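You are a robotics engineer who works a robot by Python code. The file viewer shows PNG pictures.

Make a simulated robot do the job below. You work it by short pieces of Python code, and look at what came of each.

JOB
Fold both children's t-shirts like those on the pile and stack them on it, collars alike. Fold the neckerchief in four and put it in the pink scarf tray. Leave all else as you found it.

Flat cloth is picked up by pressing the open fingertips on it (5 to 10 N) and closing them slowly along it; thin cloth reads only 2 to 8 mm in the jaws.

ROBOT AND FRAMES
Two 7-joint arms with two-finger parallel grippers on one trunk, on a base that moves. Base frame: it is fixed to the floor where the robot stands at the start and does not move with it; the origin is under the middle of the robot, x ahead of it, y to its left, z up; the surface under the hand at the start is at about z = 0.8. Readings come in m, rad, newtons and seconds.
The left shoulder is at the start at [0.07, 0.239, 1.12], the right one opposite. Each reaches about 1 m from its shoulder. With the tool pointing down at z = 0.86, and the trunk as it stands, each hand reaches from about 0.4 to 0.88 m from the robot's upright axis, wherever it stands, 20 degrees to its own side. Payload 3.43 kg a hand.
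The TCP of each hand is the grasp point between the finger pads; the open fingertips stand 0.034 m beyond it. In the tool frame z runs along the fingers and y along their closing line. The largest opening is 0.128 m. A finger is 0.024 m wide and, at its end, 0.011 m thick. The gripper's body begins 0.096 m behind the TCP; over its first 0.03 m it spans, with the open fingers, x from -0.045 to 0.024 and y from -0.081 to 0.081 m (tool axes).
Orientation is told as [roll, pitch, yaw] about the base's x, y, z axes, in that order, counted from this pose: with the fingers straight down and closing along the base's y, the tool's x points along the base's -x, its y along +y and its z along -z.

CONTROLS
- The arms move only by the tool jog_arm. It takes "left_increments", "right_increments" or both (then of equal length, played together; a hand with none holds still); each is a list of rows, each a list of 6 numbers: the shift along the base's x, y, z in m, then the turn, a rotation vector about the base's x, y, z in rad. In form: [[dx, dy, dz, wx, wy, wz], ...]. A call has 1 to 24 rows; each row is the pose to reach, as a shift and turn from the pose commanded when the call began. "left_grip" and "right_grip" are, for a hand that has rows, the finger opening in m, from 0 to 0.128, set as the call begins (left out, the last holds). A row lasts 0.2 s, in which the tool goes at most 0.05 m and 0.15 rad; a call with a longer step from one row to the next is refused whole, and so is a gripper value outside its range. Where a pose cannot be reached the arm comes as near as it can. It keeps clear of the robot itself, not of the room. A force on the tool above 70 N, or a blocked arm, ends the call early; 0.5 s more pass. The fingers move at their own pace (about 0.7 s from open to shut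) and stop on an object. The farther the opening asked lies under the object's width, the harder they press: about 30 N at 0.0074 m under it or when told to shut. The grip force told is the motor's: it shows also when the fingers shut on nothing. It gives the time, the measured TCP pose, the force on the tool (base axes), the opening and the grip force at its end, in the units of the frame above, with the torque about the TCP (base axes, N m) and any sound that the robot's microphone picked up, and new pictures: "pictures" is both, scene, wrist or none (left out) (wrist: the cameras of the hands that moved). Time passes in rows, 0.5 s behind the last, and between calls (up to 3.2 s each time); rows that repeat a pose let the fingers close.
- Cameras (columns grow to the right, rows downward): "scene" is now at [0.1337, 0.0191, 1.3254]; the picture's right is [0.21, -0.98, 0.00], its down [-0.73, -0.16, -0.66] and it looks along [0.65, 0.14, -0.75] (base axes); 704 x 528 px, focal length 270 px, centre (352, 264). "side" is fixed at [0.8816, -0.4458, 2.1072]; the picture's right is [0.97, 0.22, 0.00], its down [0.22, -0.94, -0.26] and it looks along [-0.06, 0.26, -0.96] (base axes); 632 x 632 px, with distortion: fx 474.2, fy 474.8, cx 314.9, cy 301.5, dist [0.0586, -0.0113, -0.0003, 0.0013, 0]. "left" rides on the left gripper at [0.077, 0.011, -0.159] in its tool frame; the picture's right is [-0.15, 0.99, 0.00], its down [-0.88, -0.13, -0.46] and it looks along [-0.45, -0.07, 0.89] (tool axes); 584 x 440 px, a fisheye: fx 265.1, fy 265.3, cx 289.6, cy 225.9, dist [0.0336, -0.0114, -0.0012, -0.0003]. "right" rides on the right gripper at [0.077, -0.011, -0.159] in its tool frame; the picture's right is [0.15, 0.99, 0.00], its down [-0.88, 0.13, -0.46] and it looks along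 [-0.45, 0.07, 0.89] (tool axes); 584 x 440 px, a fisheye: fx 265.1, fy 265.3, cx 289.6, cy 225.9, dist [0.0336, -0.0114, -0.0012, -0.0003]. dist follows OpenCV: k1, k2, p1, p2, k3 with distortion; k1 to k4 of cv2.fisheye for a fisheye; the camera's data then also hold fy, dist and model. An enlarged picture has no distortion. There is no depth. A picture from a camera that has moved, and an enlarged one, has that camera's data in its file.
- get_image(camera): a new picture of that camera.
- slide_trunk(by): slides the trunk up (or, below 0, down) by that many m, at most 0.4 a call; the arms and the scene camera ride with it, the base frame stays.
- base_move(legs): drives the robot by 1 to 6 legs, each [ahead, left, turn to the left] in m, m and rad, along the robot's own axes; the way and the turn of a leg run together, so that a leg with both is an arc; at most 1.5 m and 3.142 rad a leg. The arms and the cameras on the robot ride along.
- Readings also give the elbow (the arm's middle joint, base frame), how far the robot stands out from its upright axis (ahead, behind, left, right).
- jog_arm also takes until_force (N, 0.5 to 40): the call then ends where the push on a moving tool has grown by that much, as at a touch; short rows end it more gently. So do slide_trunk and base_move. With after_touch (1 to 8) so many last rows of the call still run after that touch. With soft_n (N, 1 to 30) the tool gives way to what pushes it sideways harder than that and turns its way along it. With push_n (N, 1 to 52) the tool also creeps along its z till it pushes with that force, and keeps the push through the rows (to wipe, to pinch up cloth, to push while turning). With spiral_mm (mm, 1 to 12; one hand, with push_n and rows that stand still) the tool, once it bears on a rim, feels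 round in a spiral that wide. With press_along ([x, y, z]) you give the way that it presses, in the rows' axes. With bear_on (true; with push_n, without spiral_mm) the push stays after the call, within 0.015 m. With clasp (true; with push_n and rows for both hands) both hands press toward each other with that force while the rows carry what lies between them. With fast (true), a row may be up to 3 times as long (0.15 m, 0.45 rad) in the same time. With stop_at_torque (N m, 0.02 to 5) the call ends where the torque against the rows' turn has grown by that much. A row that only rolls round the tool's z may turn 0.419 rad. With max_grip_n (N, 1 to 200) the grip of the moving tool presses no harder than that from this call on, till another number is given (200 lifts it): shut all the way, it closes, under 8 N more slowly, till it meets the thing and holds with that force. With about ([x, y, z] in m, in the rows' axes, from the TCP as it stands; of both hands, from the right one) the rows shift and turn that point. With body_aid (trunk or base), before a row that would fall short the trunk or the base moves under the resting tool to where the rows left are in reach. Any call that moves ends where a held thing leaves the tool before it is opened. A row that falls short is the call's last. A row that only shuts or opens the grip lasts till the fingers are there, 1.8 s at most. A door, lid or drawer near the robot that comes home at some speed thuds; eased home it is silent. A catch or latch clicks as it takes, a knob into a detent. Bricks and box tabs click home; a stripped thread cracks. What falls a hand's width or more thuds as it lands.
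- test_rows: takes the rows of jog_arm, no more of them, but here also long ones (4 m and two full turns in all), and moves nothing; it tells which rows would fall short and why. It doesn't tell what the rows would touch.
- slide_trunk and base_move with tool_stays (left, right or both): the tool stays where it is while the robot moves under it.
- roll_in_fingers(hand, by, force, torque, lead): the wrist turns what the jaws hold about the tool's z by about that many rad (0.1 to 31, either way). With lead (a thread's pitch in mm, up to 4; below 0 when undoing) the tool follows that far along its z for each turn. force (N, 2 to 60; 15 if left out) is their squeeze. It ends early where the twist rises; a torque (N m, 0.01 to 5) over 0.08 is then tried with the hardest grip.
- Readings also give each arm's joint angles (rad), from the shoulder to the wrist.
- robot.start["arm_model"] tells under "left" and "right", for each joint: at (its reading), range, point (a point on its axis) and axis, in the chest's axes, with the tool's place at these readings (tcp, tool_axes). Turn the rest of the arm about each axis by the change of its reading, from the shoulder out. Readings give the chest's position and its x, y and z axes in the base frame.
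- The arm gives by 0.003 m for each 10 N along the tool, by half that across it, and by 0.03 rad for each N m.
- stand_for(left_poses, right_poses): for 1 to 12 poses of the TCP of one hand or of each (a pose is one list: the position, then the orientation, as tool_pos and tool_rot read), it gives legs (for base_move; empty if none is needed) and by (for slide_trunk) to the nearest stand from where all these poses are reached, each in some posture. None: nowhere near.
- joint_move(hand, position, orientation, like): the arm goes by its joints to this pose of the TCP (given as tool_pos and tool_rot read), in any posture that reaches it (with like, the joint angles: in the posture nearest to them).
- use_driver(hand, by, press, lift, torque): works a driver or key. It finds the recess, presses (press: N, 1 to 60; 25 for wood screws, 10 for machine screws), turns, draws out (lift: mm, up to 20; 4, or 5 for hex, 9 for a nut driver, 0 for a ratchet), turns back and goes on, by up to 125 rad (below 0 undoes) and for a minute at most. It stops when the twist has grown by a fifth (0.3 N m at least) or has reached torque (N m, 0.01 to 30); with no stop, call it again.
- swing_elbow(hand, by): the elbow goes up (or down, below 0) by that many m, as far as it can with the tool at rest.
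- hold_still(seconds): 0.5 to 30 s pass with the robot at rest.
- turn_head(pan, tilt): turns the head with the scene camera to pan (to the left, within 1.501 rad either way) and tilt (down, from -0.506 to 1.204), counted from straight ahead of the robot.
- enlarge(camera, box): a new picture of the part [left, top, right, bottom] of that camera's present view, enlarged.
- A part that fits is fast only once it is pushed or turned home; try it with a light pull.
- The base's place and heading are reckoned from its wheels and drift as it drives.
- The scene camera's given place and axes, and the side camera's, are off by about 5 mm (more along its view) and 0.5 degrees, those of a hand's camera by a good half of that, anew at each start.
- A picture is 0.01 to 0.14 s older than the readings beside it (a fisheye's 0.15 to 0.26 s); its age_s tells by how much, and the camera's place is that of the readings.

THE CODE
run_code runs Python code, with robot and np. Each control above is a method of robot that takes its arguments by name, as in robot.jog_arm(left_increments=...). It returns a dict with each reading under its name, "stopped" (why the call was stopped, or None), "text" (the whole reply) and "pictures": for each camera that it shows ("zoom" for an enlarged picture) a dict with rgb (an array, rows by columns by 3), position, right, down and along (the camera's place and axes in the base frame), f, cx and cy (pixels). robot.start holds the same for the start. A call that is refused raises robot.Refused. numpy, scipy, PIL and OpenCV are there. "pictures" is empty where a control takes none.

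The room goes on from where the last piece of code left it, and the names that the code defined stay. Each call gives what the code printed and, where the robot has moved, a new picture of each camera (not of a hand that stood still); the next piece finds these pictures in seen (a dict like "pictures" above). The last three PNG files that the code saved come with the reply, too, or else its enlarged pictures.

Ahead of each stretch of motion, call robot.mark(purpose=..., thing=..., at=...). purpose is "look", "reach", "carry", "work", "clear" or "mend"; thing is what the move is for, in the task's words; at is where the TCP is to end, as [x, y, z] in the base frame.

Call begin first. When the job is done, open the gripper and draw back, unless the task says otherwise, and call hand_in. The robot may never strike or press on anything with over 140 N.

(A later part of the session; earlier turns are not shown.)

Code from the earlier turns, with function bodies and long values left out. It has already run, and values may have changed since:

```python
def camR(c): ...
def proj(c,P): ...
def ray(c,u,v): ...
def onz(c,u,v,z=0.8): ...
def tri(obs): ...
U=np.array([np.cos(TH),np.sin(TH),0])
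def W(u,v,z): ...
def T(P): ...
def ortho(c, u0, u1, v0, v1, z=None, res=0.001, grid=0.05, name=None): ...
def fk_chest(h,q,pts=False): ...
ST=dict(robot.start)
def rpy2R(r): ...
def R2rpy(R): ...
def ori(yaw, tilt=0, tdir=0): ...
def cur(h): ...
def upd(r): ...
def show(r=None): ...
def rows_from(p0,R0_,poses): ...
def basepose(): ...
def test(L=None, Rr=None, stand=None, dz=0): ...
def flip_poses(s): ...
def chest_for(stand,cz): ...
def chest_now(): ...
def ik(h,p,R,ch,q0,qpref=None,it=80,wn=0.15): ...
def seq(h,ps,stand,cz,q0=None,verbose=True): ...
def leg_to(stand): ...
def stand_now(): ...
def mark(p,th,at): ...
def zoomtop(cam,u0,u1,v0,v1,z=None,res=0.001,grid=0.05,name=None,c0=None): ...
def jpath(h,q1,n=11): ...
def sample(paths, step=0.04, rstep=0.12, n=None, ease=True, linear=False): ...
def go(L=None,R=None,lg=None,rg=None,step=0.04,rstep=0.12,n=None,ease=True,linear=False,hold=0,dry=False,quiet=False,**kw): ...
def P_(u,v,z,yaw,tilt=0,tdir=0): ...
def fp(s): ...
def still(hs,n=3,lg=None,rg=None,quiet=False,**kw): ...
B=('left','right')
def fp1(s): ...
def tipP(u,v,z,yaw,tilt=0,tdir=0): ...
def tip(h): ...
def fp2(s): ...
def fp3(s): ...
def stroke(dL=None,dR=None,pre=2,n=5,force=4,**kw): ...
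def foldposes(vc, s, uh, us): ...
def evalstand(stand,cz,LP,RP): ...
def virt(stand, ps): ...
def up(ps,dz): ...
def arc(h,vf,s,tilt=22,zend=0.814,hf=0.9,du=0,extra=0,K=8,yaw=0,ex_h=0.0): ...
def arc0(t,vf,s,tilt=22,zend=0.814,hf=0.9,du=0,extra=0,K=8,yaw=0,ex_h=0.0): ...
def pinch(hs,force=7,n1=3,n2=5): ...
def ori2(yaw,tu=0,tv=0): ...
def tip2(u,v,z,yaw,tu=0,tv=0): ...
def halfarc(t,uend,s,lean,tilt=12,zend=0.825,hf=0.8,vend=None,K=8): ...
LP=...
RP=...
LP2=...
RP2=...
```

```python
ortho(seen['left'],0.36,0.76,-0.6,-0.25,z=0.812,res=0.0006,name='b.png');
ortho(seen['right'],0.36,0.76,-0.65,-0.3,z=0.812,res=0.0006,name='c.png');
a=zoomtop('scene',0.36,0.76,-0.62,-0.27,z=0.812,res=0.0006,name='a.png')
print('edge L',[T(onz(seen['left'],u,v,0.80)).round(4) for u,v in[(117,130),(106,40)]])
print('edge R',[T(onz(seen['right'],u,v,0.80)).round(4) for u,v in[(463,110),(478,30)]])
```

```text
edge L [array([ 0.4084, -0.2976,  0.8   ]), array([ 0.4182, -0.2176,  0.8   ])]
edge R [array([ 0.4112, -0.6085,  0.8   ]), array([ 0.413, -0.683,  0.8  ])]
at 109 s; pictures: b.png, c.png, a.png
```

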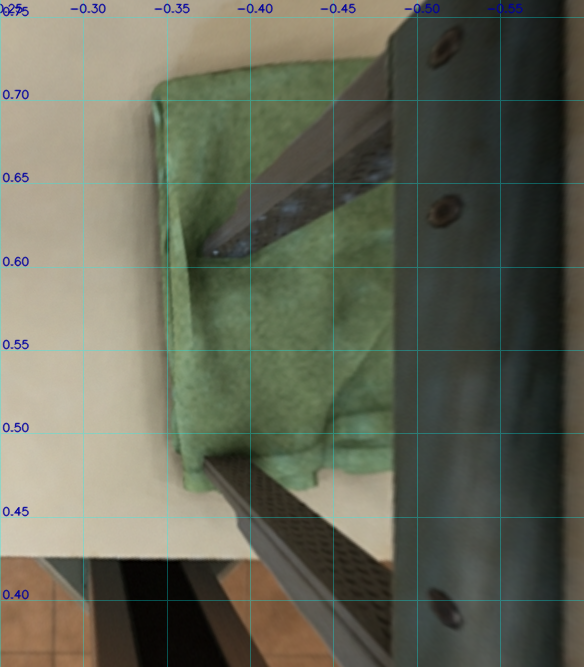

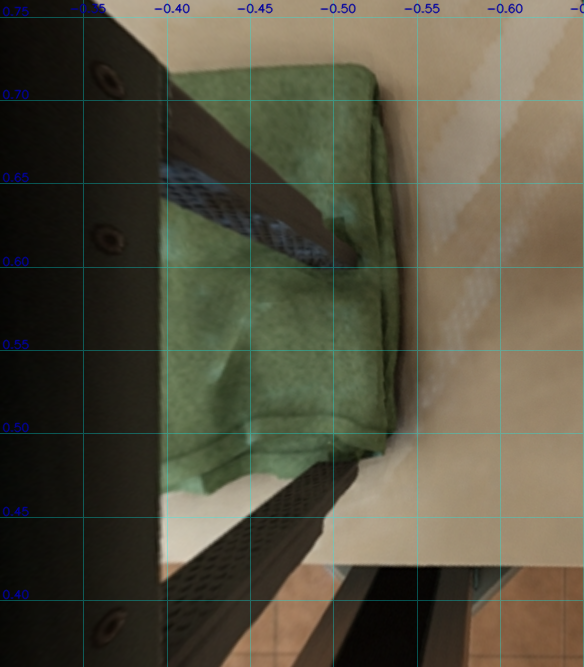

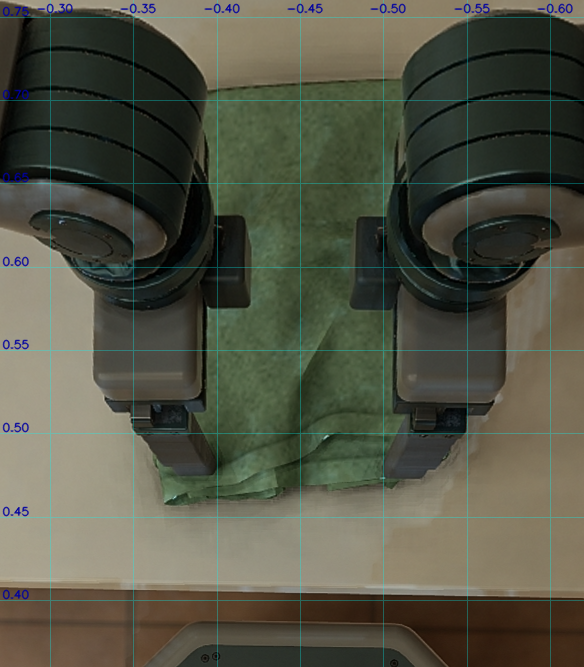

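```python
mark('work','green t-shirt',W(0.418,-0.381,0.846))
r=stroke((-0.125,0.0),(-0.130,0.0),pre=3,n=8,force=4)
a=zoomtop('side',0.3,0.7,-0.62,-0.27,z=0.812,res=0.0006,name='a.png')
```

```text
left uvz [ 0.4206 -0.3812  0.844 ] F [0.9 0.7 3.8] w 0.1099 gf 0.4 q [ 0.81  0.44 -1.88  2.36  0.62 -1.62  0.43] elb [ 0.53 -0.05  1.08]
right uvz [ 0.4154 -0.5077  0.8442] F [0.4 0.6 3.8] w 0.1097 gf 0.9 q [ 0.68  0.46 -1.73  2.36  0.58 -1.71  0.29] elb [ 0.49 -0.84  1.05]
t 111.4 stopped None
at 112 s; pictures: scene, right, left, side, a.png
```

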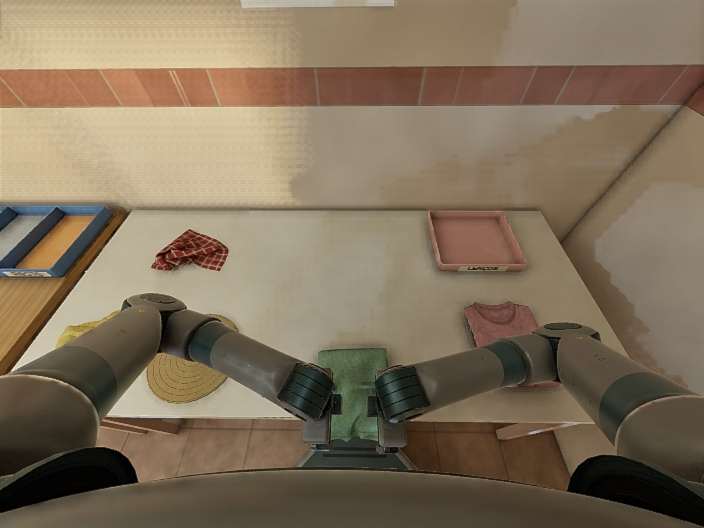

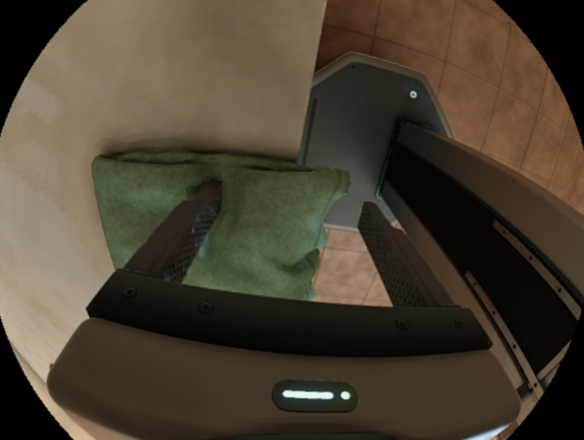

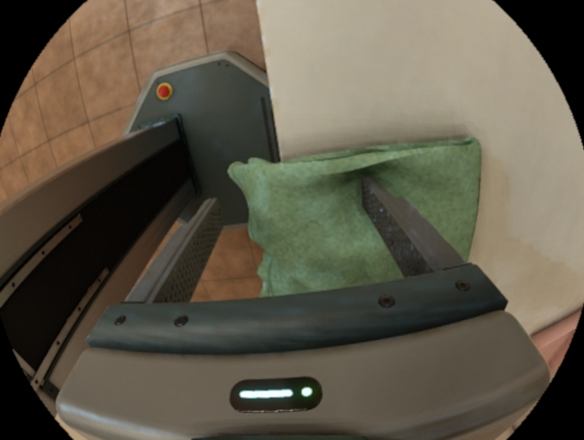

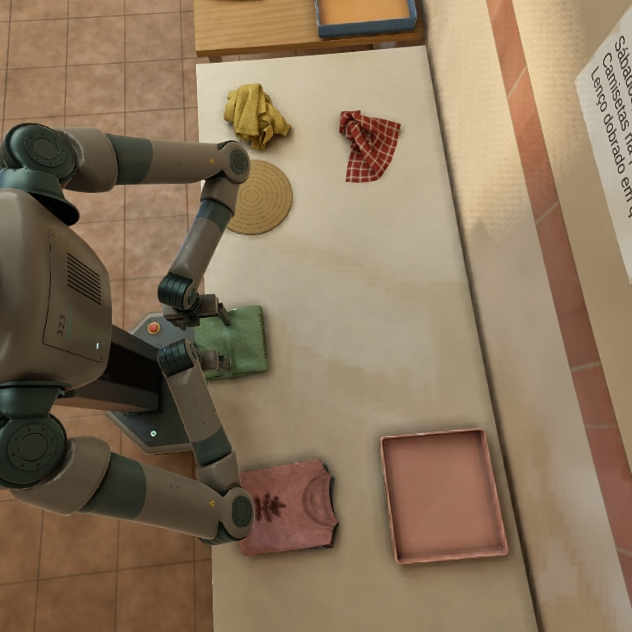

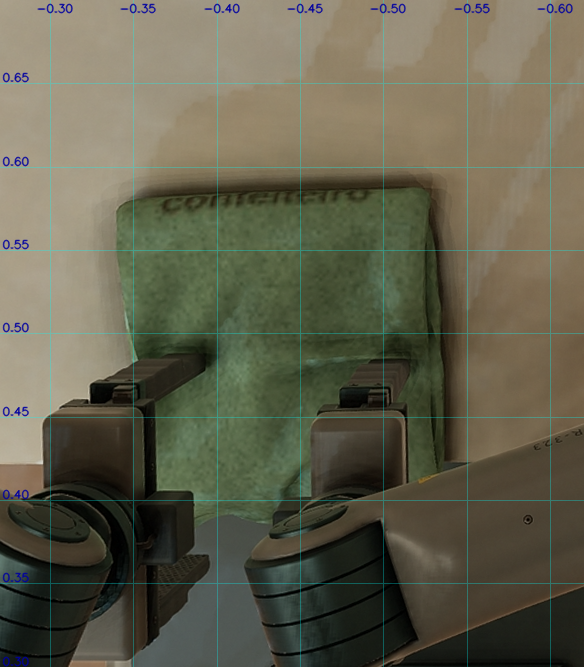

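```python
a=robot.enlarge(camera='left',box=[200,120,340,260])['pictures']['zoom']
b=robot.enlarge(camera='right',box=[250,130,390,270])['pictures']['zoom']
c=robot.enlarge(camera='scene',box=[310,390,400,460])['pictures']['zoom']
def gp(s,tl):
    v=-0.444+0.068*s; y=-90*s
    return [tip2(0.42,v,0.87,y,0,-2*s),tip2(0.33,v,0.86,y,45,-2*s),tip2(0.33,v,0.79,y,tl,-2*s),tip2(0.403,v,0.79,y,tl,-2*s),tip2(0.43,v,0.92,y,55,-2*s),tip2(0.5,v,1.12,y,20,-2*s)]
for u0 in (0.0,-0.06,-0.12,-0.18):
    for tl in (75,90): print(u0,tl,test(gp(1,tl),gp(-1,tl),(u0,-0.444,0)))
```

```text
0.0 75 left hand would fall short: row 6 (row 6: joint 4, 6 at its end (1 is at the shoulder); short by 0.157 m and 0.419 rad; another posture of the arm reaches the last pose; with body_aid the robot looks for a place from which the rows are in reach)
right hand would fall short: row 6 (row 6: joint 4, 6 at its end (1 is at the shoulder); short by 0.157 m and 0.419 rad; another posture of the arm reaches the last pose; with body_aid the robot looks for a place from which the rows are in reach)
0.0 90 left hand would fall short: row 6 (row 6: joint 4, 6 at its end (1 is at the shoulder); short by 0.162 m and 0.419 rad; another posture of the arm reaches the last pose; with body_aid the robot looks for a place from which the rows are in reach)
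right hand would fall short: row 6 (row 6: joint 4, 6 at its end (1 is at the shoulder); short by 0.159 m and 0.419 rad; another posture of the arm reaches the last pose; with body_aid the robot looks for a place from which the rows are in reach)
-0.06 75 every row is in reach
-0.06 90 every row is in reach
-0.12 75 every row is in reach
-0.12 90 every row is in reach
-0.18 75 every row is in reach
-0.18 90 every row is in reach
at 116 s; pictures: scene, side, 170_zoom.png, 171_zoom.png, 172_zoom.png
```

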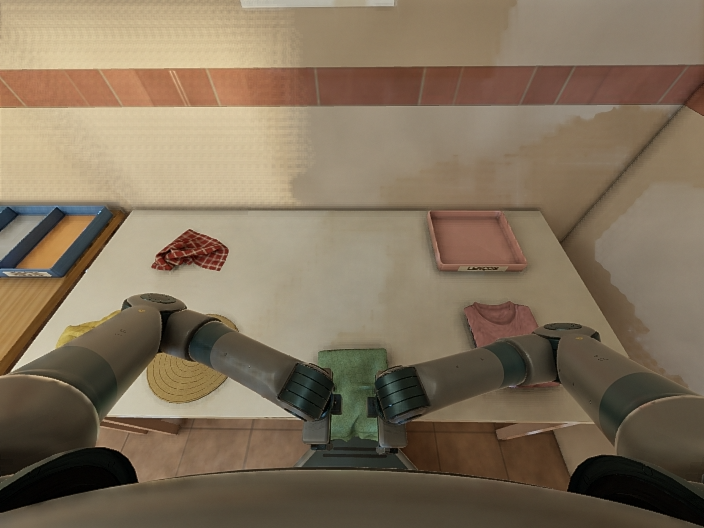

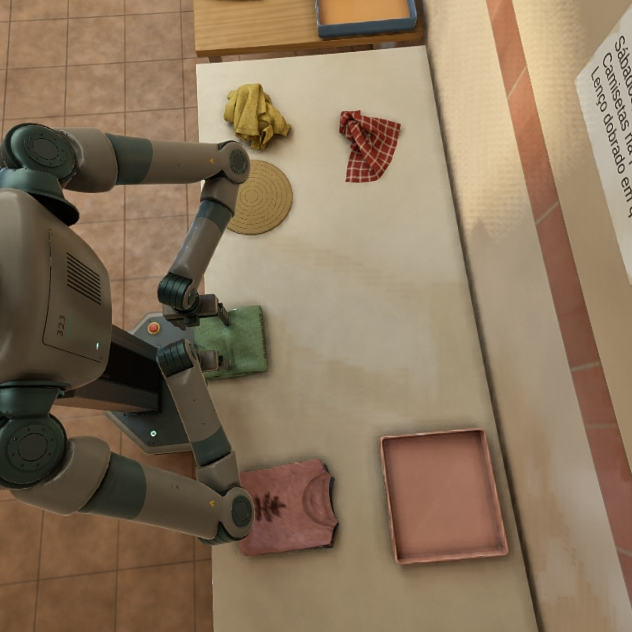

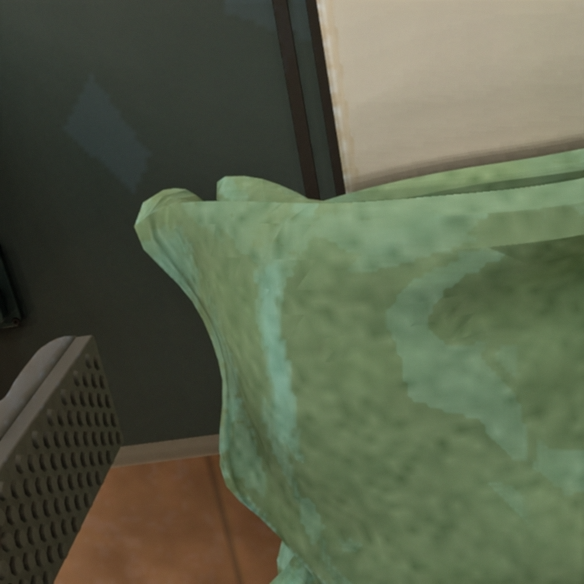

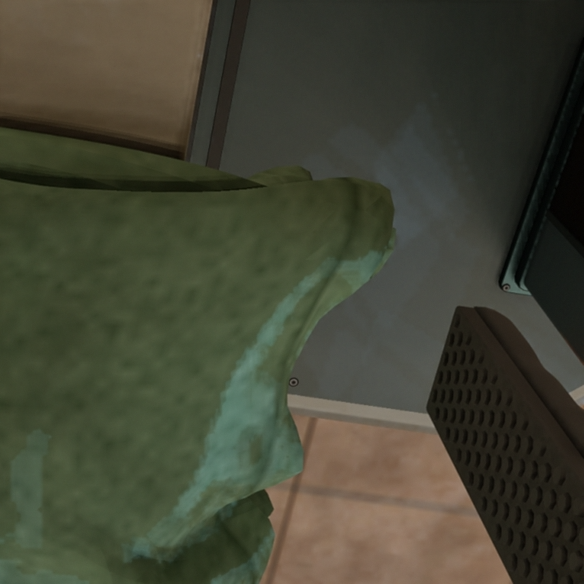

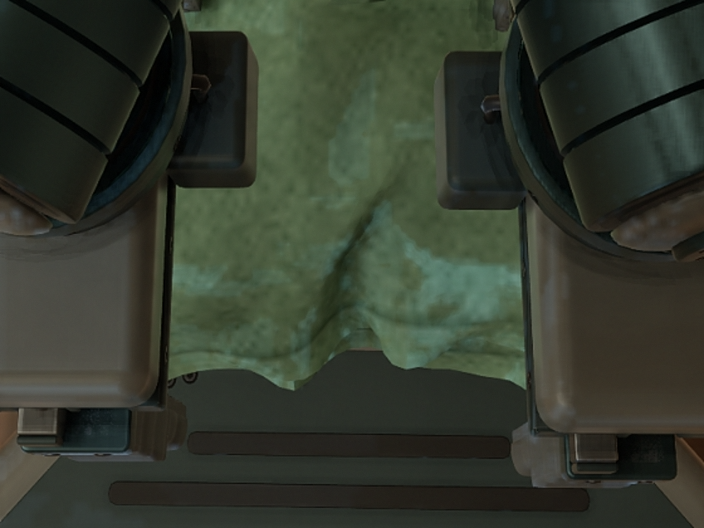

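```python
mark('reach','green t-shirt',W(0.30,-0.372,0.785))
r=go([tip2(0.42,-0.376,0.865,-90,0,-3)],[tip2(0.42,-0.515,0.865,90,0,3)],step=0.03,quiet=True)
r=upd(robot.base_move(legs=[leg_to((-0.10,-0.444,0))])); print(stand_now())
LL=[tip2(0.25,-0.372,0.82,-90,50,-2),tip2(0.335,-0.372,0.785,-90,88,-2)]; RR=[tip2(0.25,-0.516,0.82,90,50,2),tip2(0.335,-0.516,0.785,90,88,2)]
r=go(LL,RR,rstep=0.14)
a=robot.enlarge(camera='left',box=[150,80,450,320])['pictures']['zoom']
b=robot.enlarge(camera='right',box=[130,80,430,320])['pictures']['zoom']
c=robot.enlarge(camera='scene',box=[300,260,410,370])['pictures']['zoom']
```

```text
(np.float64(-0.0963), np.float64(-0.4439), np.float64(-0.35))
left uvz [ 0.3018 -0.3709  0.7856] F [0.5 0.  0.2] w 0.1097 gf 0.1 q [ 0.46  0.33 -2.05  1.56 -1.09 -1.82  0.52] elb [ 0.15 -0.1   0.98]
right uvz [ 0.3031 -0.5165  0.7855] F [ 0.8  0.  -0.4] w 0.1097 gf 0.1 q [ 0.4   0.35 -1.95  1.56 -1.18 -1.72  0.48] elb [ 0.12 -0.81  0.97]
t 122.1 stopped None
at 122 s; pictures: scene, right, left, side, 185_zoom.png, 186_zoom.png, 187_zoom.png
```

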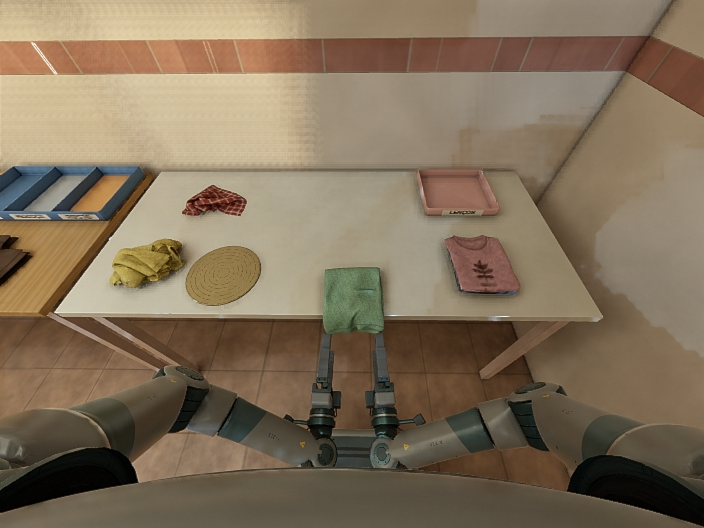

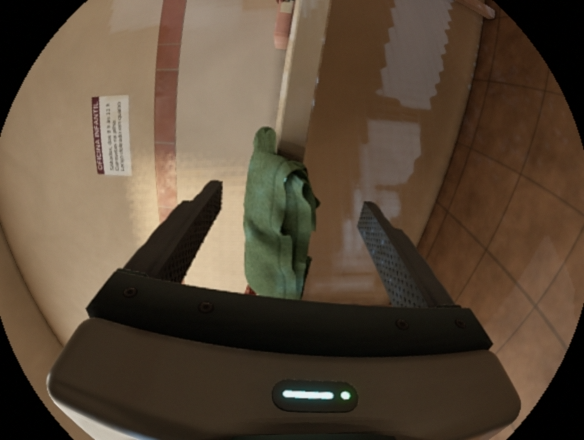

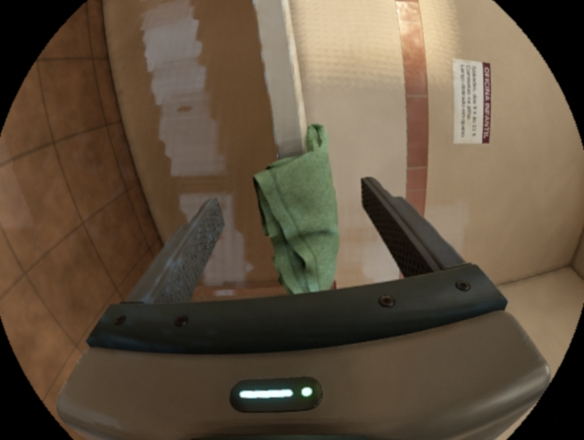

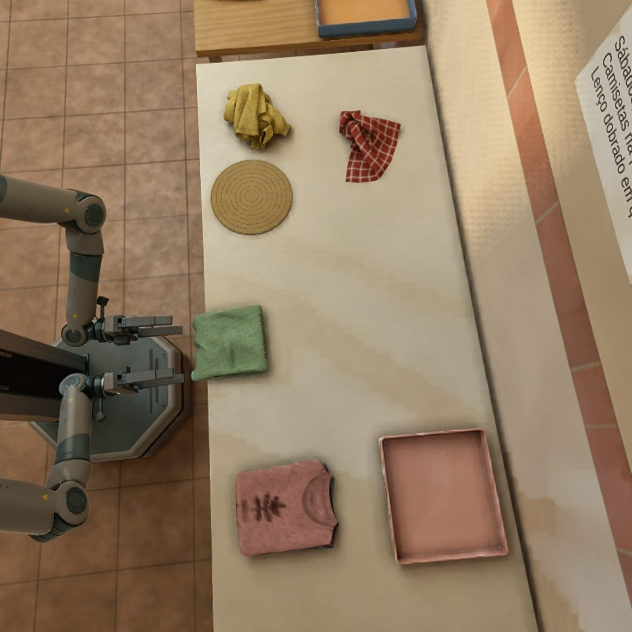

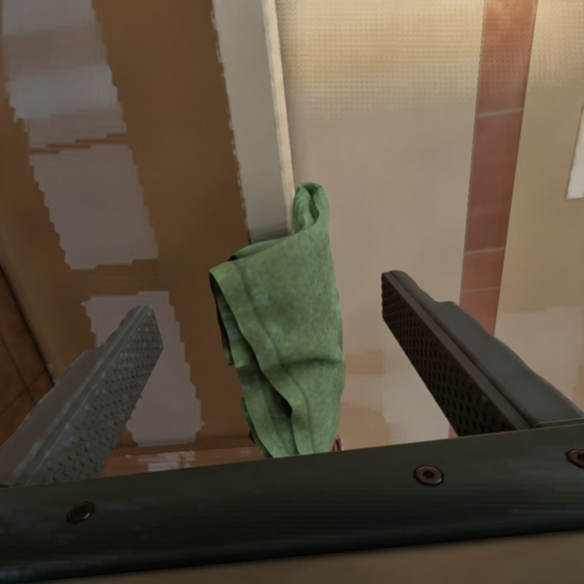

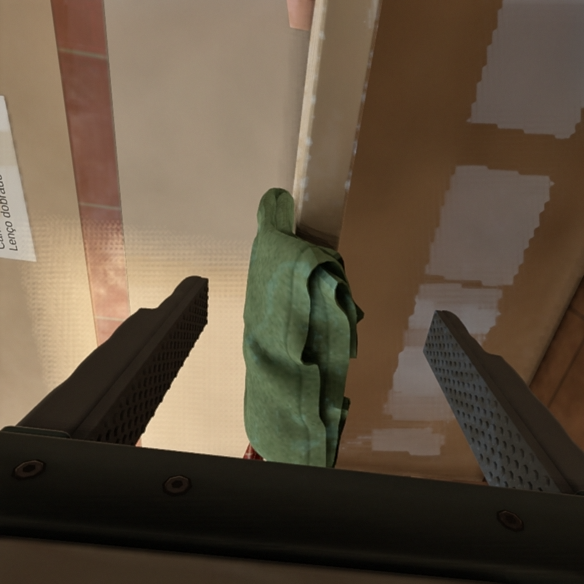

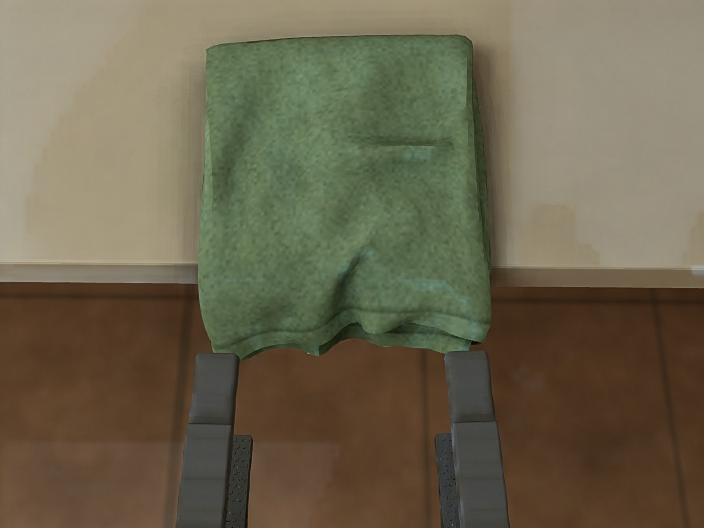

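```python
def fingertips(h):
    p,R=cur(h); w=ST[h+'_grip_width']
    return [p+0.034*R[:,2]+s*(w/2+0.0055)*R[:,1] for s in(1,-1)]
for h in B:
    print(h,[T(f).round(4) for f in fingertips(h)],[proj(c,f).round(0) for f in fingertips(h)])
print('tips seen',T(onz(c,217,353,0.852)),T(onz(c,466,351,0.852)))
print('edge',T(onz(c,100,263,0.8)),T(onz(c,600,268,0.8)))
print('hemL',[T(tri([(a,210,272),(c,214,352)])[0]),tri([(a,210,272),(c,214,352)])[1]])
print('hemR',[T(tri([(b,337,256),(c,486,341)])[0]),tri([(b,337,256),(c,486,341)])[1]])
for nm,cam,px in(('low R',b,(363,315)),('low L',a,(228,364))):
    d=ray(cam,*px); 
    for uu in(0.37,0.385,0.40):
        t=(uu-cam['position']@U)/(d@U); print(nm,T(cam['position']+t*d).round(3))
z=robot.enlarge(camera='side',box=[150,295,280,395])['pictures']['zoom']
```

```text
left [array([ 0.3379, -0.3719,  0.8448]), array([ 0.3338, -0.3721,  0.7241])] [array([207., 347.]), array([221., 428.])]
right [array([ 0.3349, -0.515 ,  0.724 ]), array([ 0.3393, -0.5152,  0.8446])] [array([440., 424.]), array([453., 343.])]
tips seen [ 0.3311 -0.3788  0.852 ] [ 0.3311 -0.5214  0.852 ]
edge [ 0.4145 -0.2957  0.8   ] [ 0.4083 -0.6168  0.8   ]
hemL [array([ 0.3758, -0.364 ,  0.7514]), array([0.0035, 0.0035])]
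hemR [array([ 0.3689, -0.5397,  0.775 ]), array([0.0034, 0.0034])]
low R [ 0.37  -0.503  0.752]
low R [ 0.385 -0.496  0.749]
low R [ 0.4   -0.49   0.746]
low L [ 0.37  -0.419  0.753]
low L [ 0.385 -0.428  0.749]
low L [ 0.4   -0.437  0.746]
at 122 s; pictures: 189_zoom.png
```

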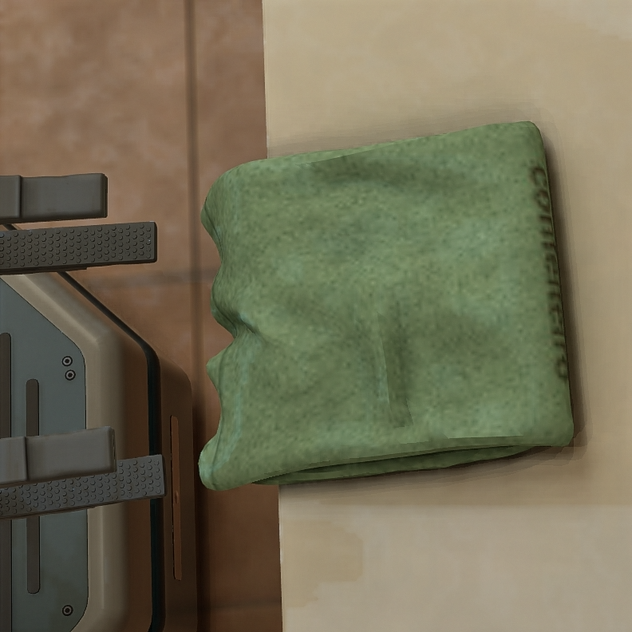

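```python
def onu(cam,px,uu):
    d=ray(cam,*px); t=(uu-cam['position']@U)/(d@U); return T(cam['position']+t*d).round(4)
print('slab R',onu(b,(305,100),0.414),onu(b,(362,100),0.414),'slab L',onu(a,(280,100),0.414),onu(a,(228,100),0.414))
def both(u,z,tl,vc=-0.446,d=0.068,lean=2): return tip2(u,vc+d,z,-90,tl,-lean),tip2(u,vc-d,z,90,tl,lean)
def go2(lst,**kw): return go([x[0] for x in lst],[x[1] for x in lst],**kw)
go2([both(0.44,0.785,92),both(0.408,0.797,92),both(0.406,0.803,92)],dry=True)
```

```text
slab R [ 0.414  -0.6075  0.8009] [ 0.414  -0.6121  0.7696] slab L [ 0.414  -0.2806  0.8032] [ 0.414  -0.2765  0.7747]
5 rows; every row is in reach
at 122 s; pictures: scene, side
```

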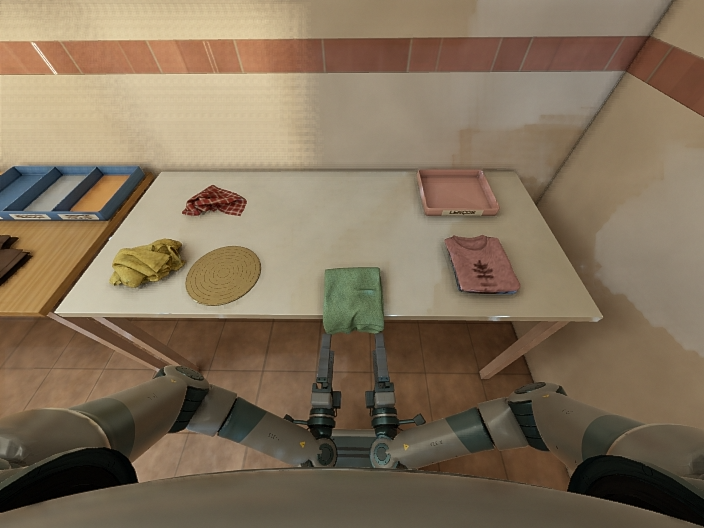

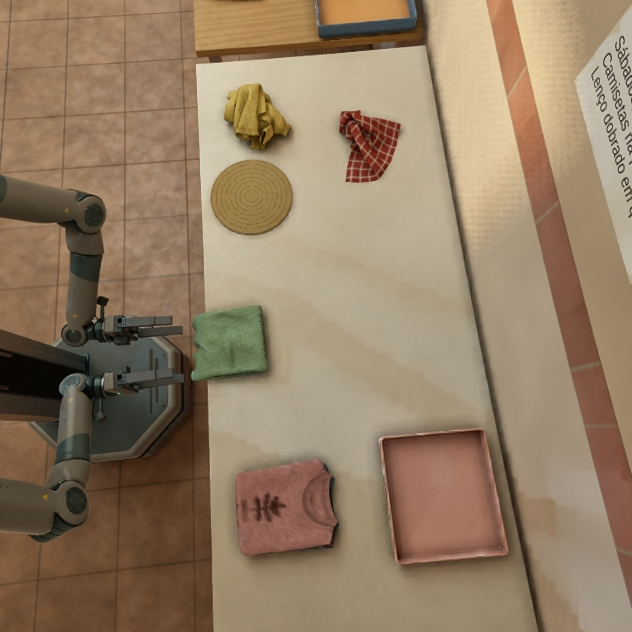

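```python
mark('reach','green t-shirt',both(0.406,0.803,92)[0][0])
r=go2([both(0.44,0.785,92)],step=0.03,quiet=True)
r=go2([both(0.425,0.791,92),both(0.408,0.798,92),both(0.405,0.803,92)],lg=0.076,rg=0.076,step=0.012)
print(tip('left'),tip('right'))
a=robot.enlarge(camera='left',box=[150,60,450,320])['pictures']['zoom']
b=robot.enlarge(camera='right',box=[130,60,430,320])['pictures']['zoom']
c=robot.enlarge(camera='scene',box=[300,260,410,370])['pictures']['zoom']
```

```text
left uvz [ 0.3691 -0.3767  0.7998] F [ 0.3  1.  -0.1] w 0.0765 gf 0.0 q [ 0.5   0.34 -1.95  1.49 -1.13 -1.7   0.53] elb [ 0.17 -0.1   0.99]
right uvz [ 0.3707 -0.5142  0.8041] F [-0.2  0.3  0.4] w 0.0765 gf 0.1 q [ 0.48  0.34 -1.89  1.49 -1.17 -1.65  0.51] elb [ 0.15 -0.8   0.99]
t 125.8 stopped None
[ 0.403  -0.378   0.8009] [ 0.4047 -0.5131  0.8054]
at 126 s; pictures: scene, right, left, side, 194_zoom.png, 195_zoom.png, 196_zoom.png
```

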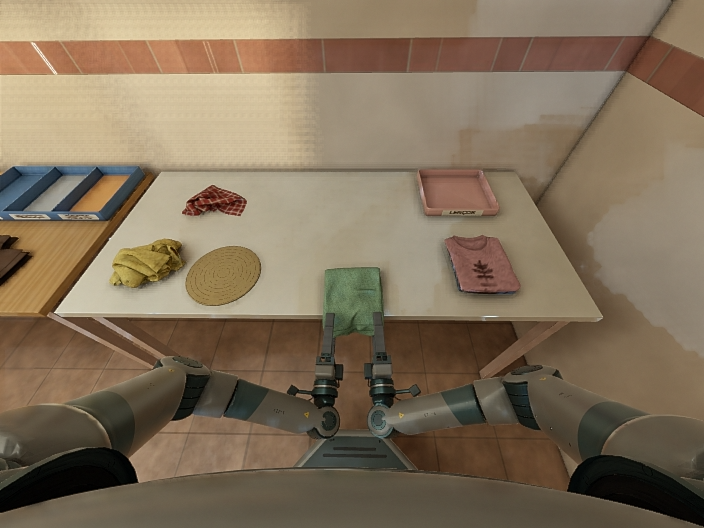

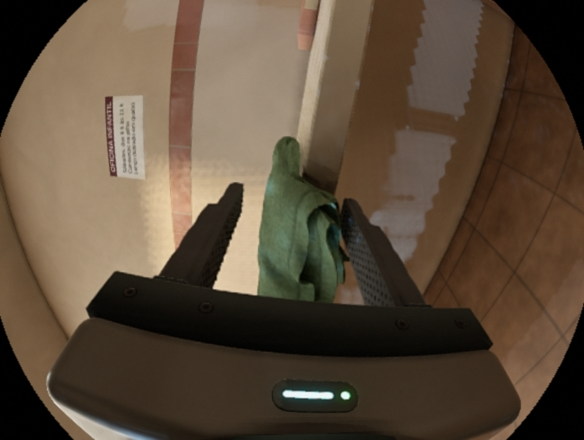

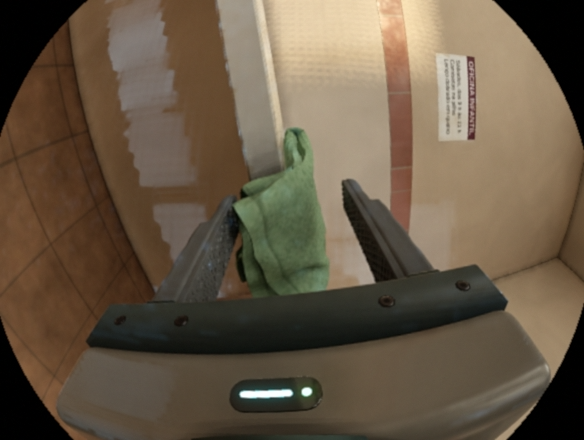

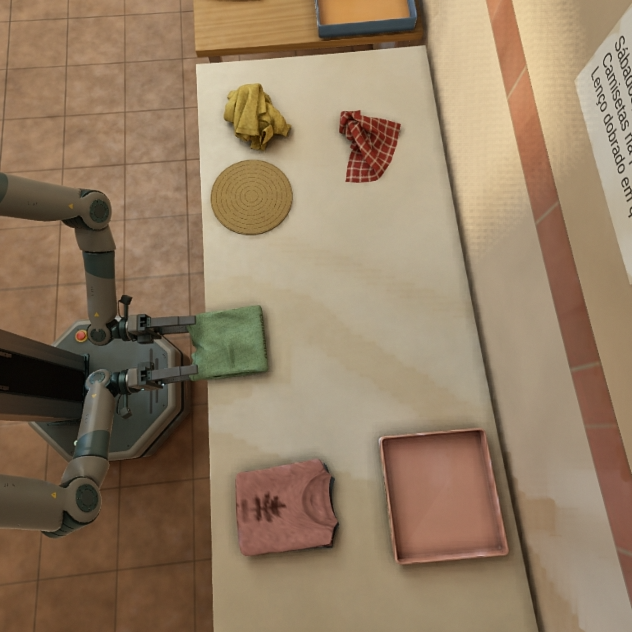

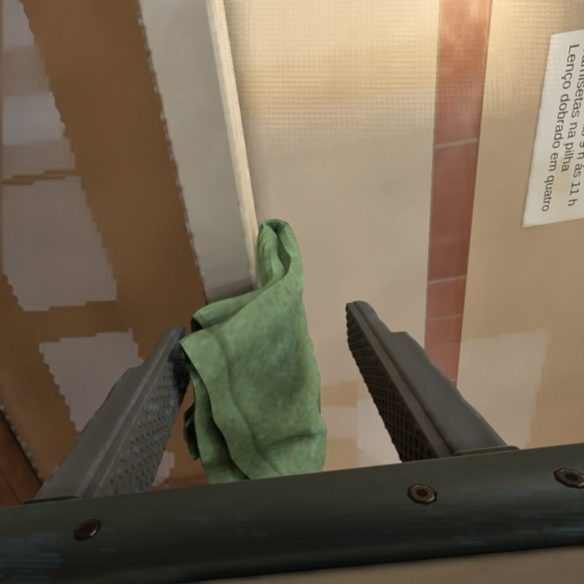

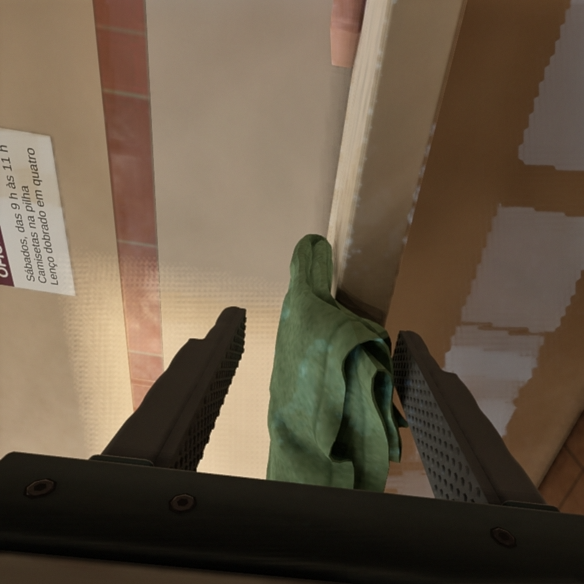

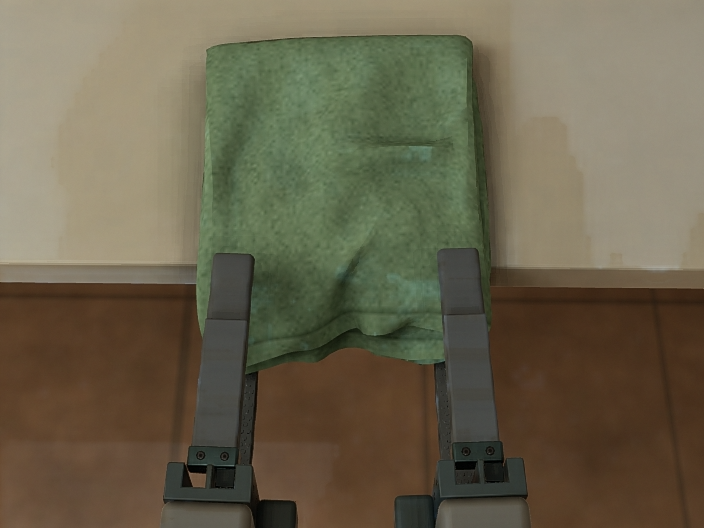

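```python
mark('reach','green t-shirt',both(0.406,0.805,92)[0][0])
r=go2([both(0.406,0.805,92)],lg=0.0,rg=0.0,n=1,hold=5,max_grip_n=25)
a=robot.enlarge(camera='left',box=[190,90,410,320])['pictures']['zoom']
b=robot.enlarge(camera='right',box=[180,90,400,320])['pictures']['zoom']
c=robot.enlarge(camera='scene',box=[300,260,410,370])['pictures']['zoom']
```

```text
left uvz [ 0.3714 -0.3763  0.8044] F [-0.6 -0.4  0.4] w 0.0135 gf 2.7 q [ 0.5   0.34 -1.94  1.5  -1.13 -1.7   0.53] elb [ 0.16 -0.1   0.99]
right uvz [ 0.3723 -0.5155  0.8031] F [0.9 0.7 0. ] w 0.0128 gf 0.8 q [ 0.49  0.34 -1.91  1.49 -1.16 -1.66  0.52] elb [ 0.15 -0.8   0.99]
t 127.5 stopped None
at 128 s; pictures: scene, right, left, side, 199_zoom.png, 200_zoom.png, 201_zoom.png
```

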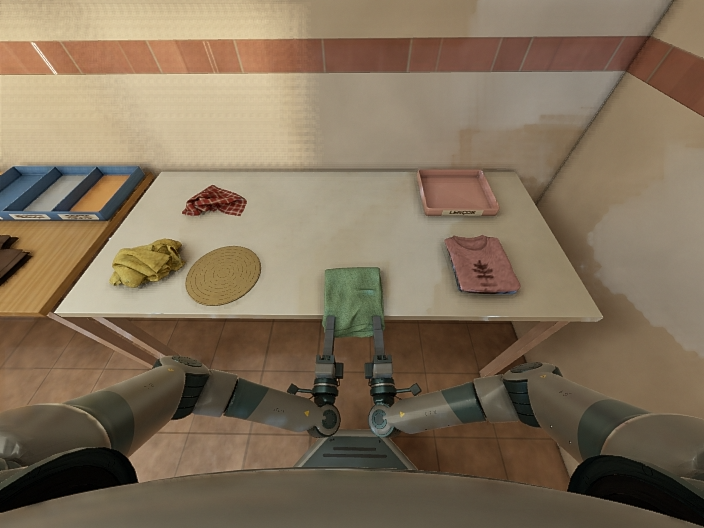

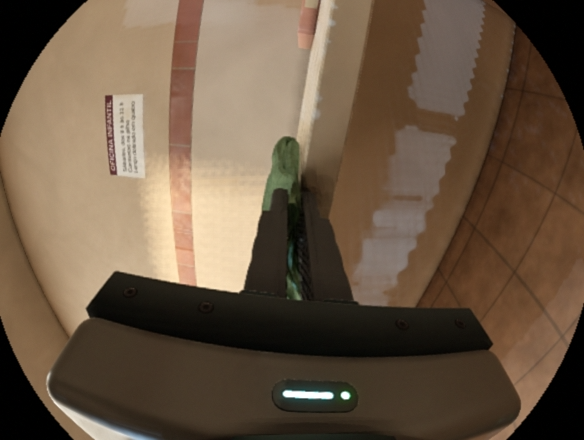

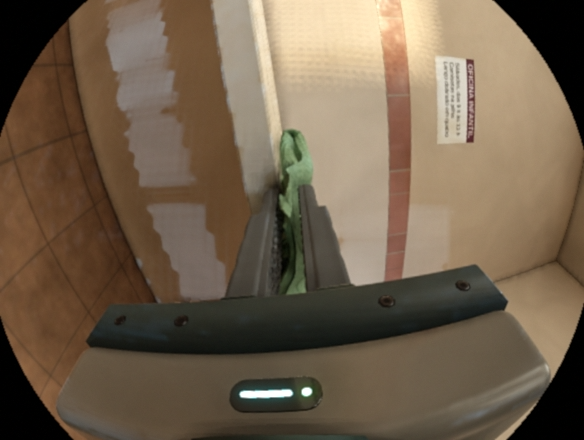

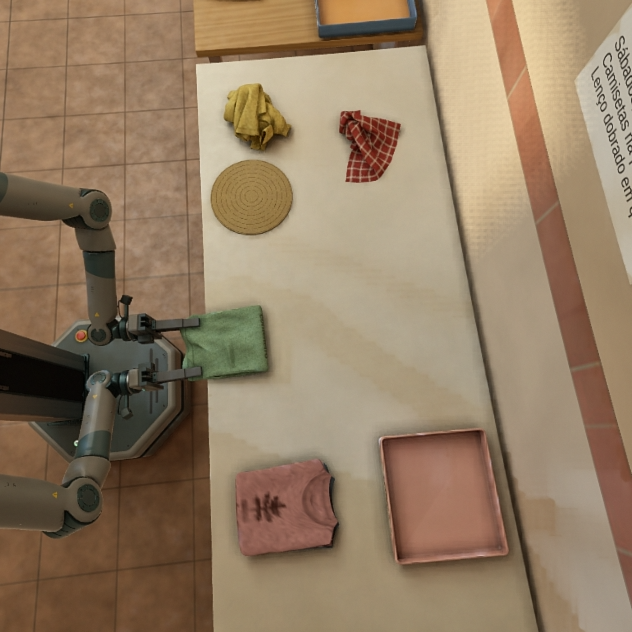

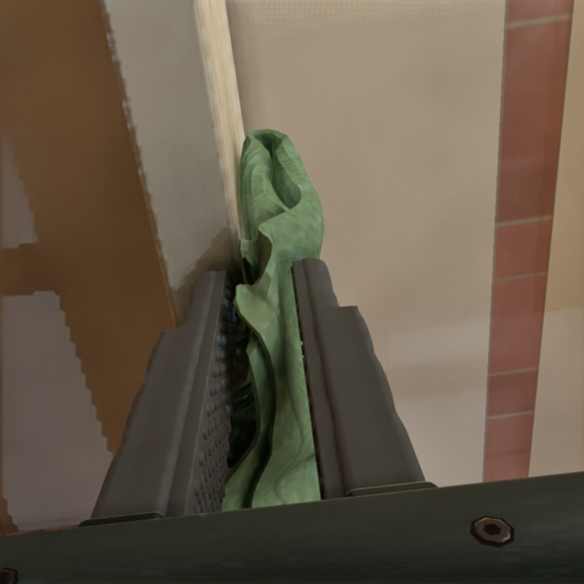

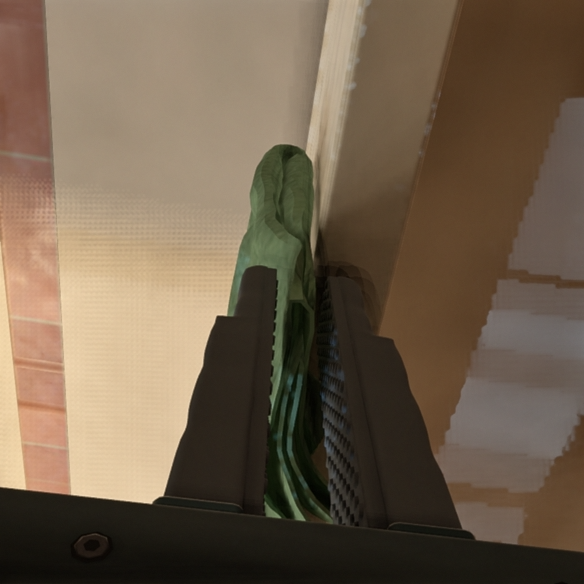

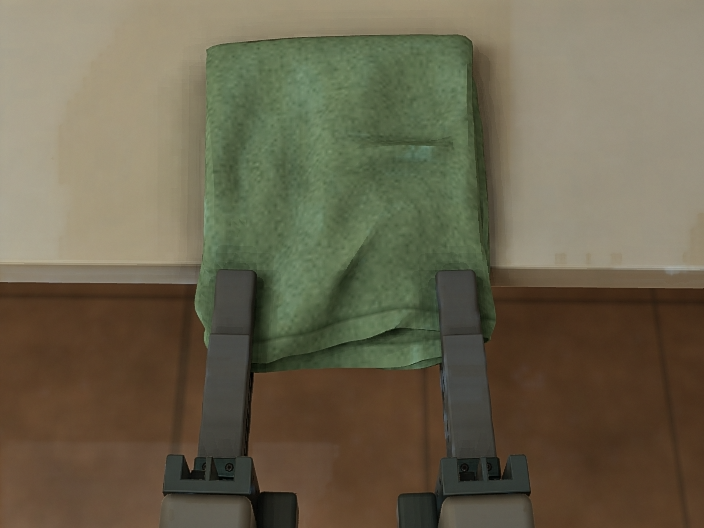

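```python
r=upd(robot.hold_still(seconds=0.5)); show(r)
if min(r['left_finger_force'],r['right_finger_force'])>15:
    mark('carry','green t-shirt',both(0.35,1.07,20)[0][0])
    r=go2([both(0.41,0.88,72),both(0.40,0.98,44),both(0.35,1.07,22)],step=0.03,rstep=0.11)
    c=robot.enlarge(camera='scene',box=[290,220,420,400])['pictures']['zoom']
```

```text
left uvz [ 0.3715 -0.3763  0.8043] F [0.7 0.2 1.1] w 0.0074 gf 25.1 q [ 0.5   0.34 -1.94  1.5  -1.12 -1.7   0.53] elb [ 0.16 -0.1   0.99]
right uvz [ 0.3723 -0.5153  0.8035] F [ 0.1 -0.1  1.2] w 0.0073 gf 24.3 q [ 0.49  0.34 -1.91  1.49 -1.16 -1.66  0.52] elb [ 0.15 -0.8   0.99]
t 128.8 stopped None
left uvz [ 0.3391 -0.3772  1.1   ] F [-0.4  0.5 -0.6] w 0.0072 gf 23.9 q [ 1.23  0.42 -1.36  2.49  1.03 -1.97  0.31] elb [ 0.36 -0.06  1.23]
right uvz [ 0.3382 -0.5174  1.1009] F [ 0.4 -0.2 -0.3] w 0.0072 gf 24.1 q [ 1.23  0.42 -1.37  2.49  1.03 -1.96  0.29] elb [ 0.35 -0.83  1.23]
t 133.1 stopped None
at 133 s; pictures: scene, right, left, side, 205_zoom.png
```

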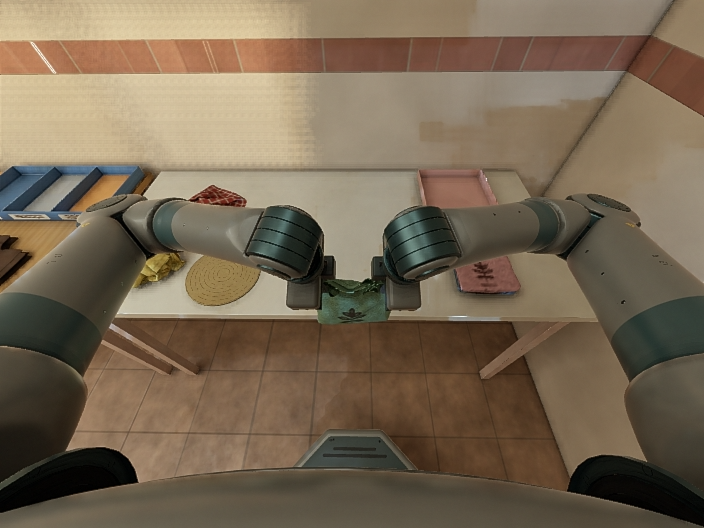

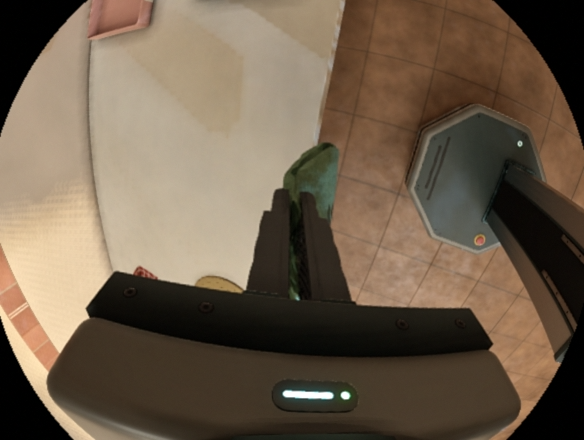

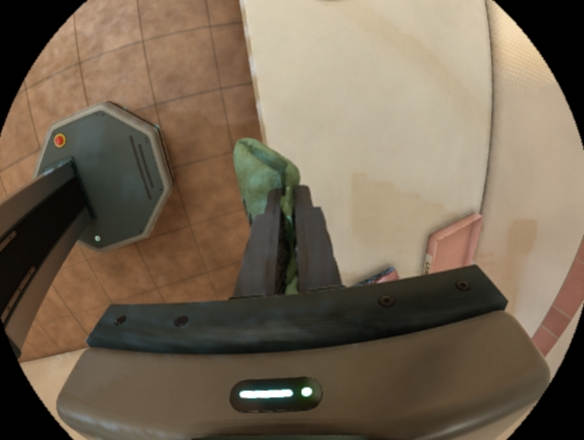

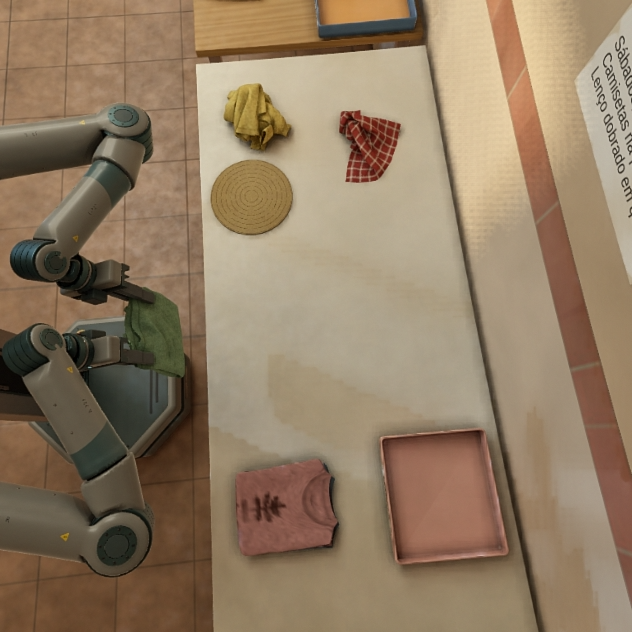

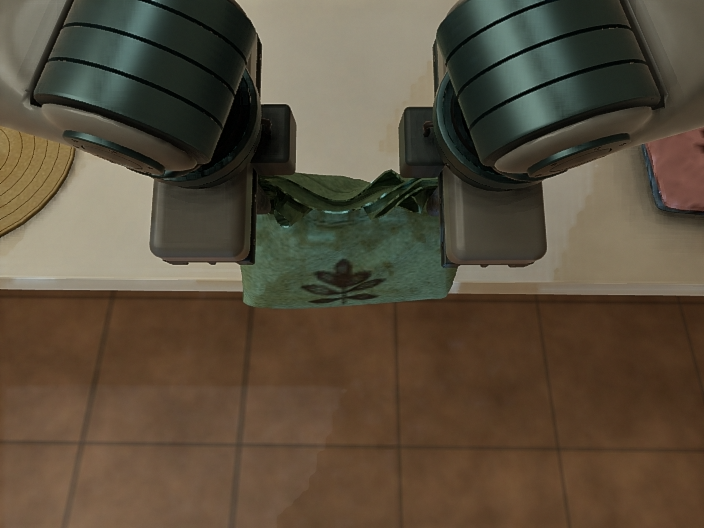

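```python
s_=seen['scene']
for uu in (1.17,1.19): print('corner',onu(s_,(625,71),uu),onu(s_,(539,201),uu))
print('wall/floor',T(onz(s_,514,324,0)),T(onz(s_,548,430,0)))
print('table right',T(onz(s_,603,318,0.8)),T(onz(s_,515,170,0.8)))
print('leg',T(onz(s_,484,377,0)))
print(ST['stands out'])
a=zoomtop('side',0.42,0.80,-1.03,-0.70,z=0.831,res=0.0006,name='a.png')
```

```text
corner [ 1.17   -1.4385  1.2033] [ 1.17   -1.4557  0.61  ]
corner [ 1.19  -1.456  1.197] [ 1.19   -1.4735  0.5933]
wall/floor [ 0.7427 -1.455   0.    ] [ 0.1807 -1.4147  0.    ]
table right [ 0.3973 -1.2167  0.8   ] [ 1.1693 -1.235   0.8   ]
leg [ 0.4321 -1.1742  0.    ]
[0.538, 0.299, 0.464, 0.463]
at 134 s; pictures: a.png
```

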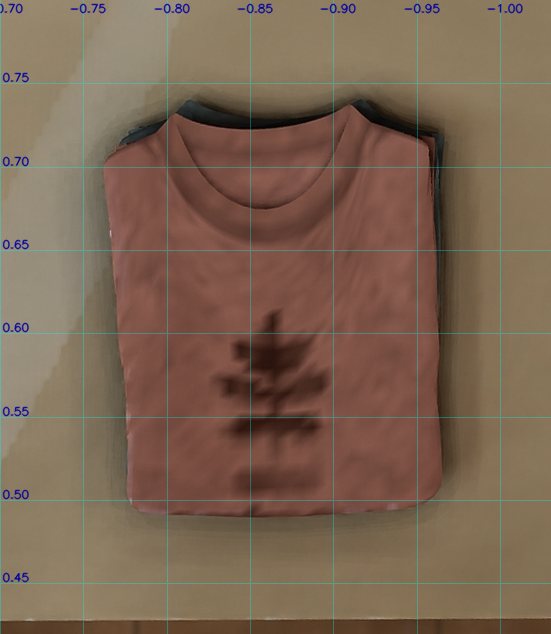

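```python
mark('carry','green t-shirt',W(0.50,-0.735,1.10))
r=upd(robot.base_move(legs=[leg_to((0.065,-0.80,0))])); show(r); print(stand_now())
Lc=robot.get_image(camera='left')['pictures']['left']; Rc=robot.get_image(camera='right')['pictures']['right']
ortho(Rc,0.40,0.80,-1.03,-0.70,z=0.831,res=0.0006,name='c.png');
ortho(Lc,0.40,0.80,-1.03,-0.70,z=0.831,res=0.0006,name='b.png');
a=zoomtop('scene',0.40,0.80,-1.03,-0.70,z=0.831,res=0.0006,name='a.png')
```

```text
left uvz [ 0.4954 -0.7157  1.1016] F [-0.3  0.5 -0.1] w 0.0072 gf 24.2 q [ 1.23  0.42 -1.36  2.49  1.03 -1.97  0.31] elb [ 0.51 -0.4   1.23]
right uvz [ 0.4958 -0.8543  1.1016] F [0.6 0.7 0.1] w 0.0072 gf 24.0 q [ 1.23  0.42 -1.37  2.49  1.03 -1.96  0.3 ] elb [ 0.52 -1.17  1.23]
t 136.3 stopped None
(np.float64(0.061), np.float64(-0.7933), np.float64(0.28))
at 137 s; pictures: scene, right, left, side, c.png, b.png, a.png
```

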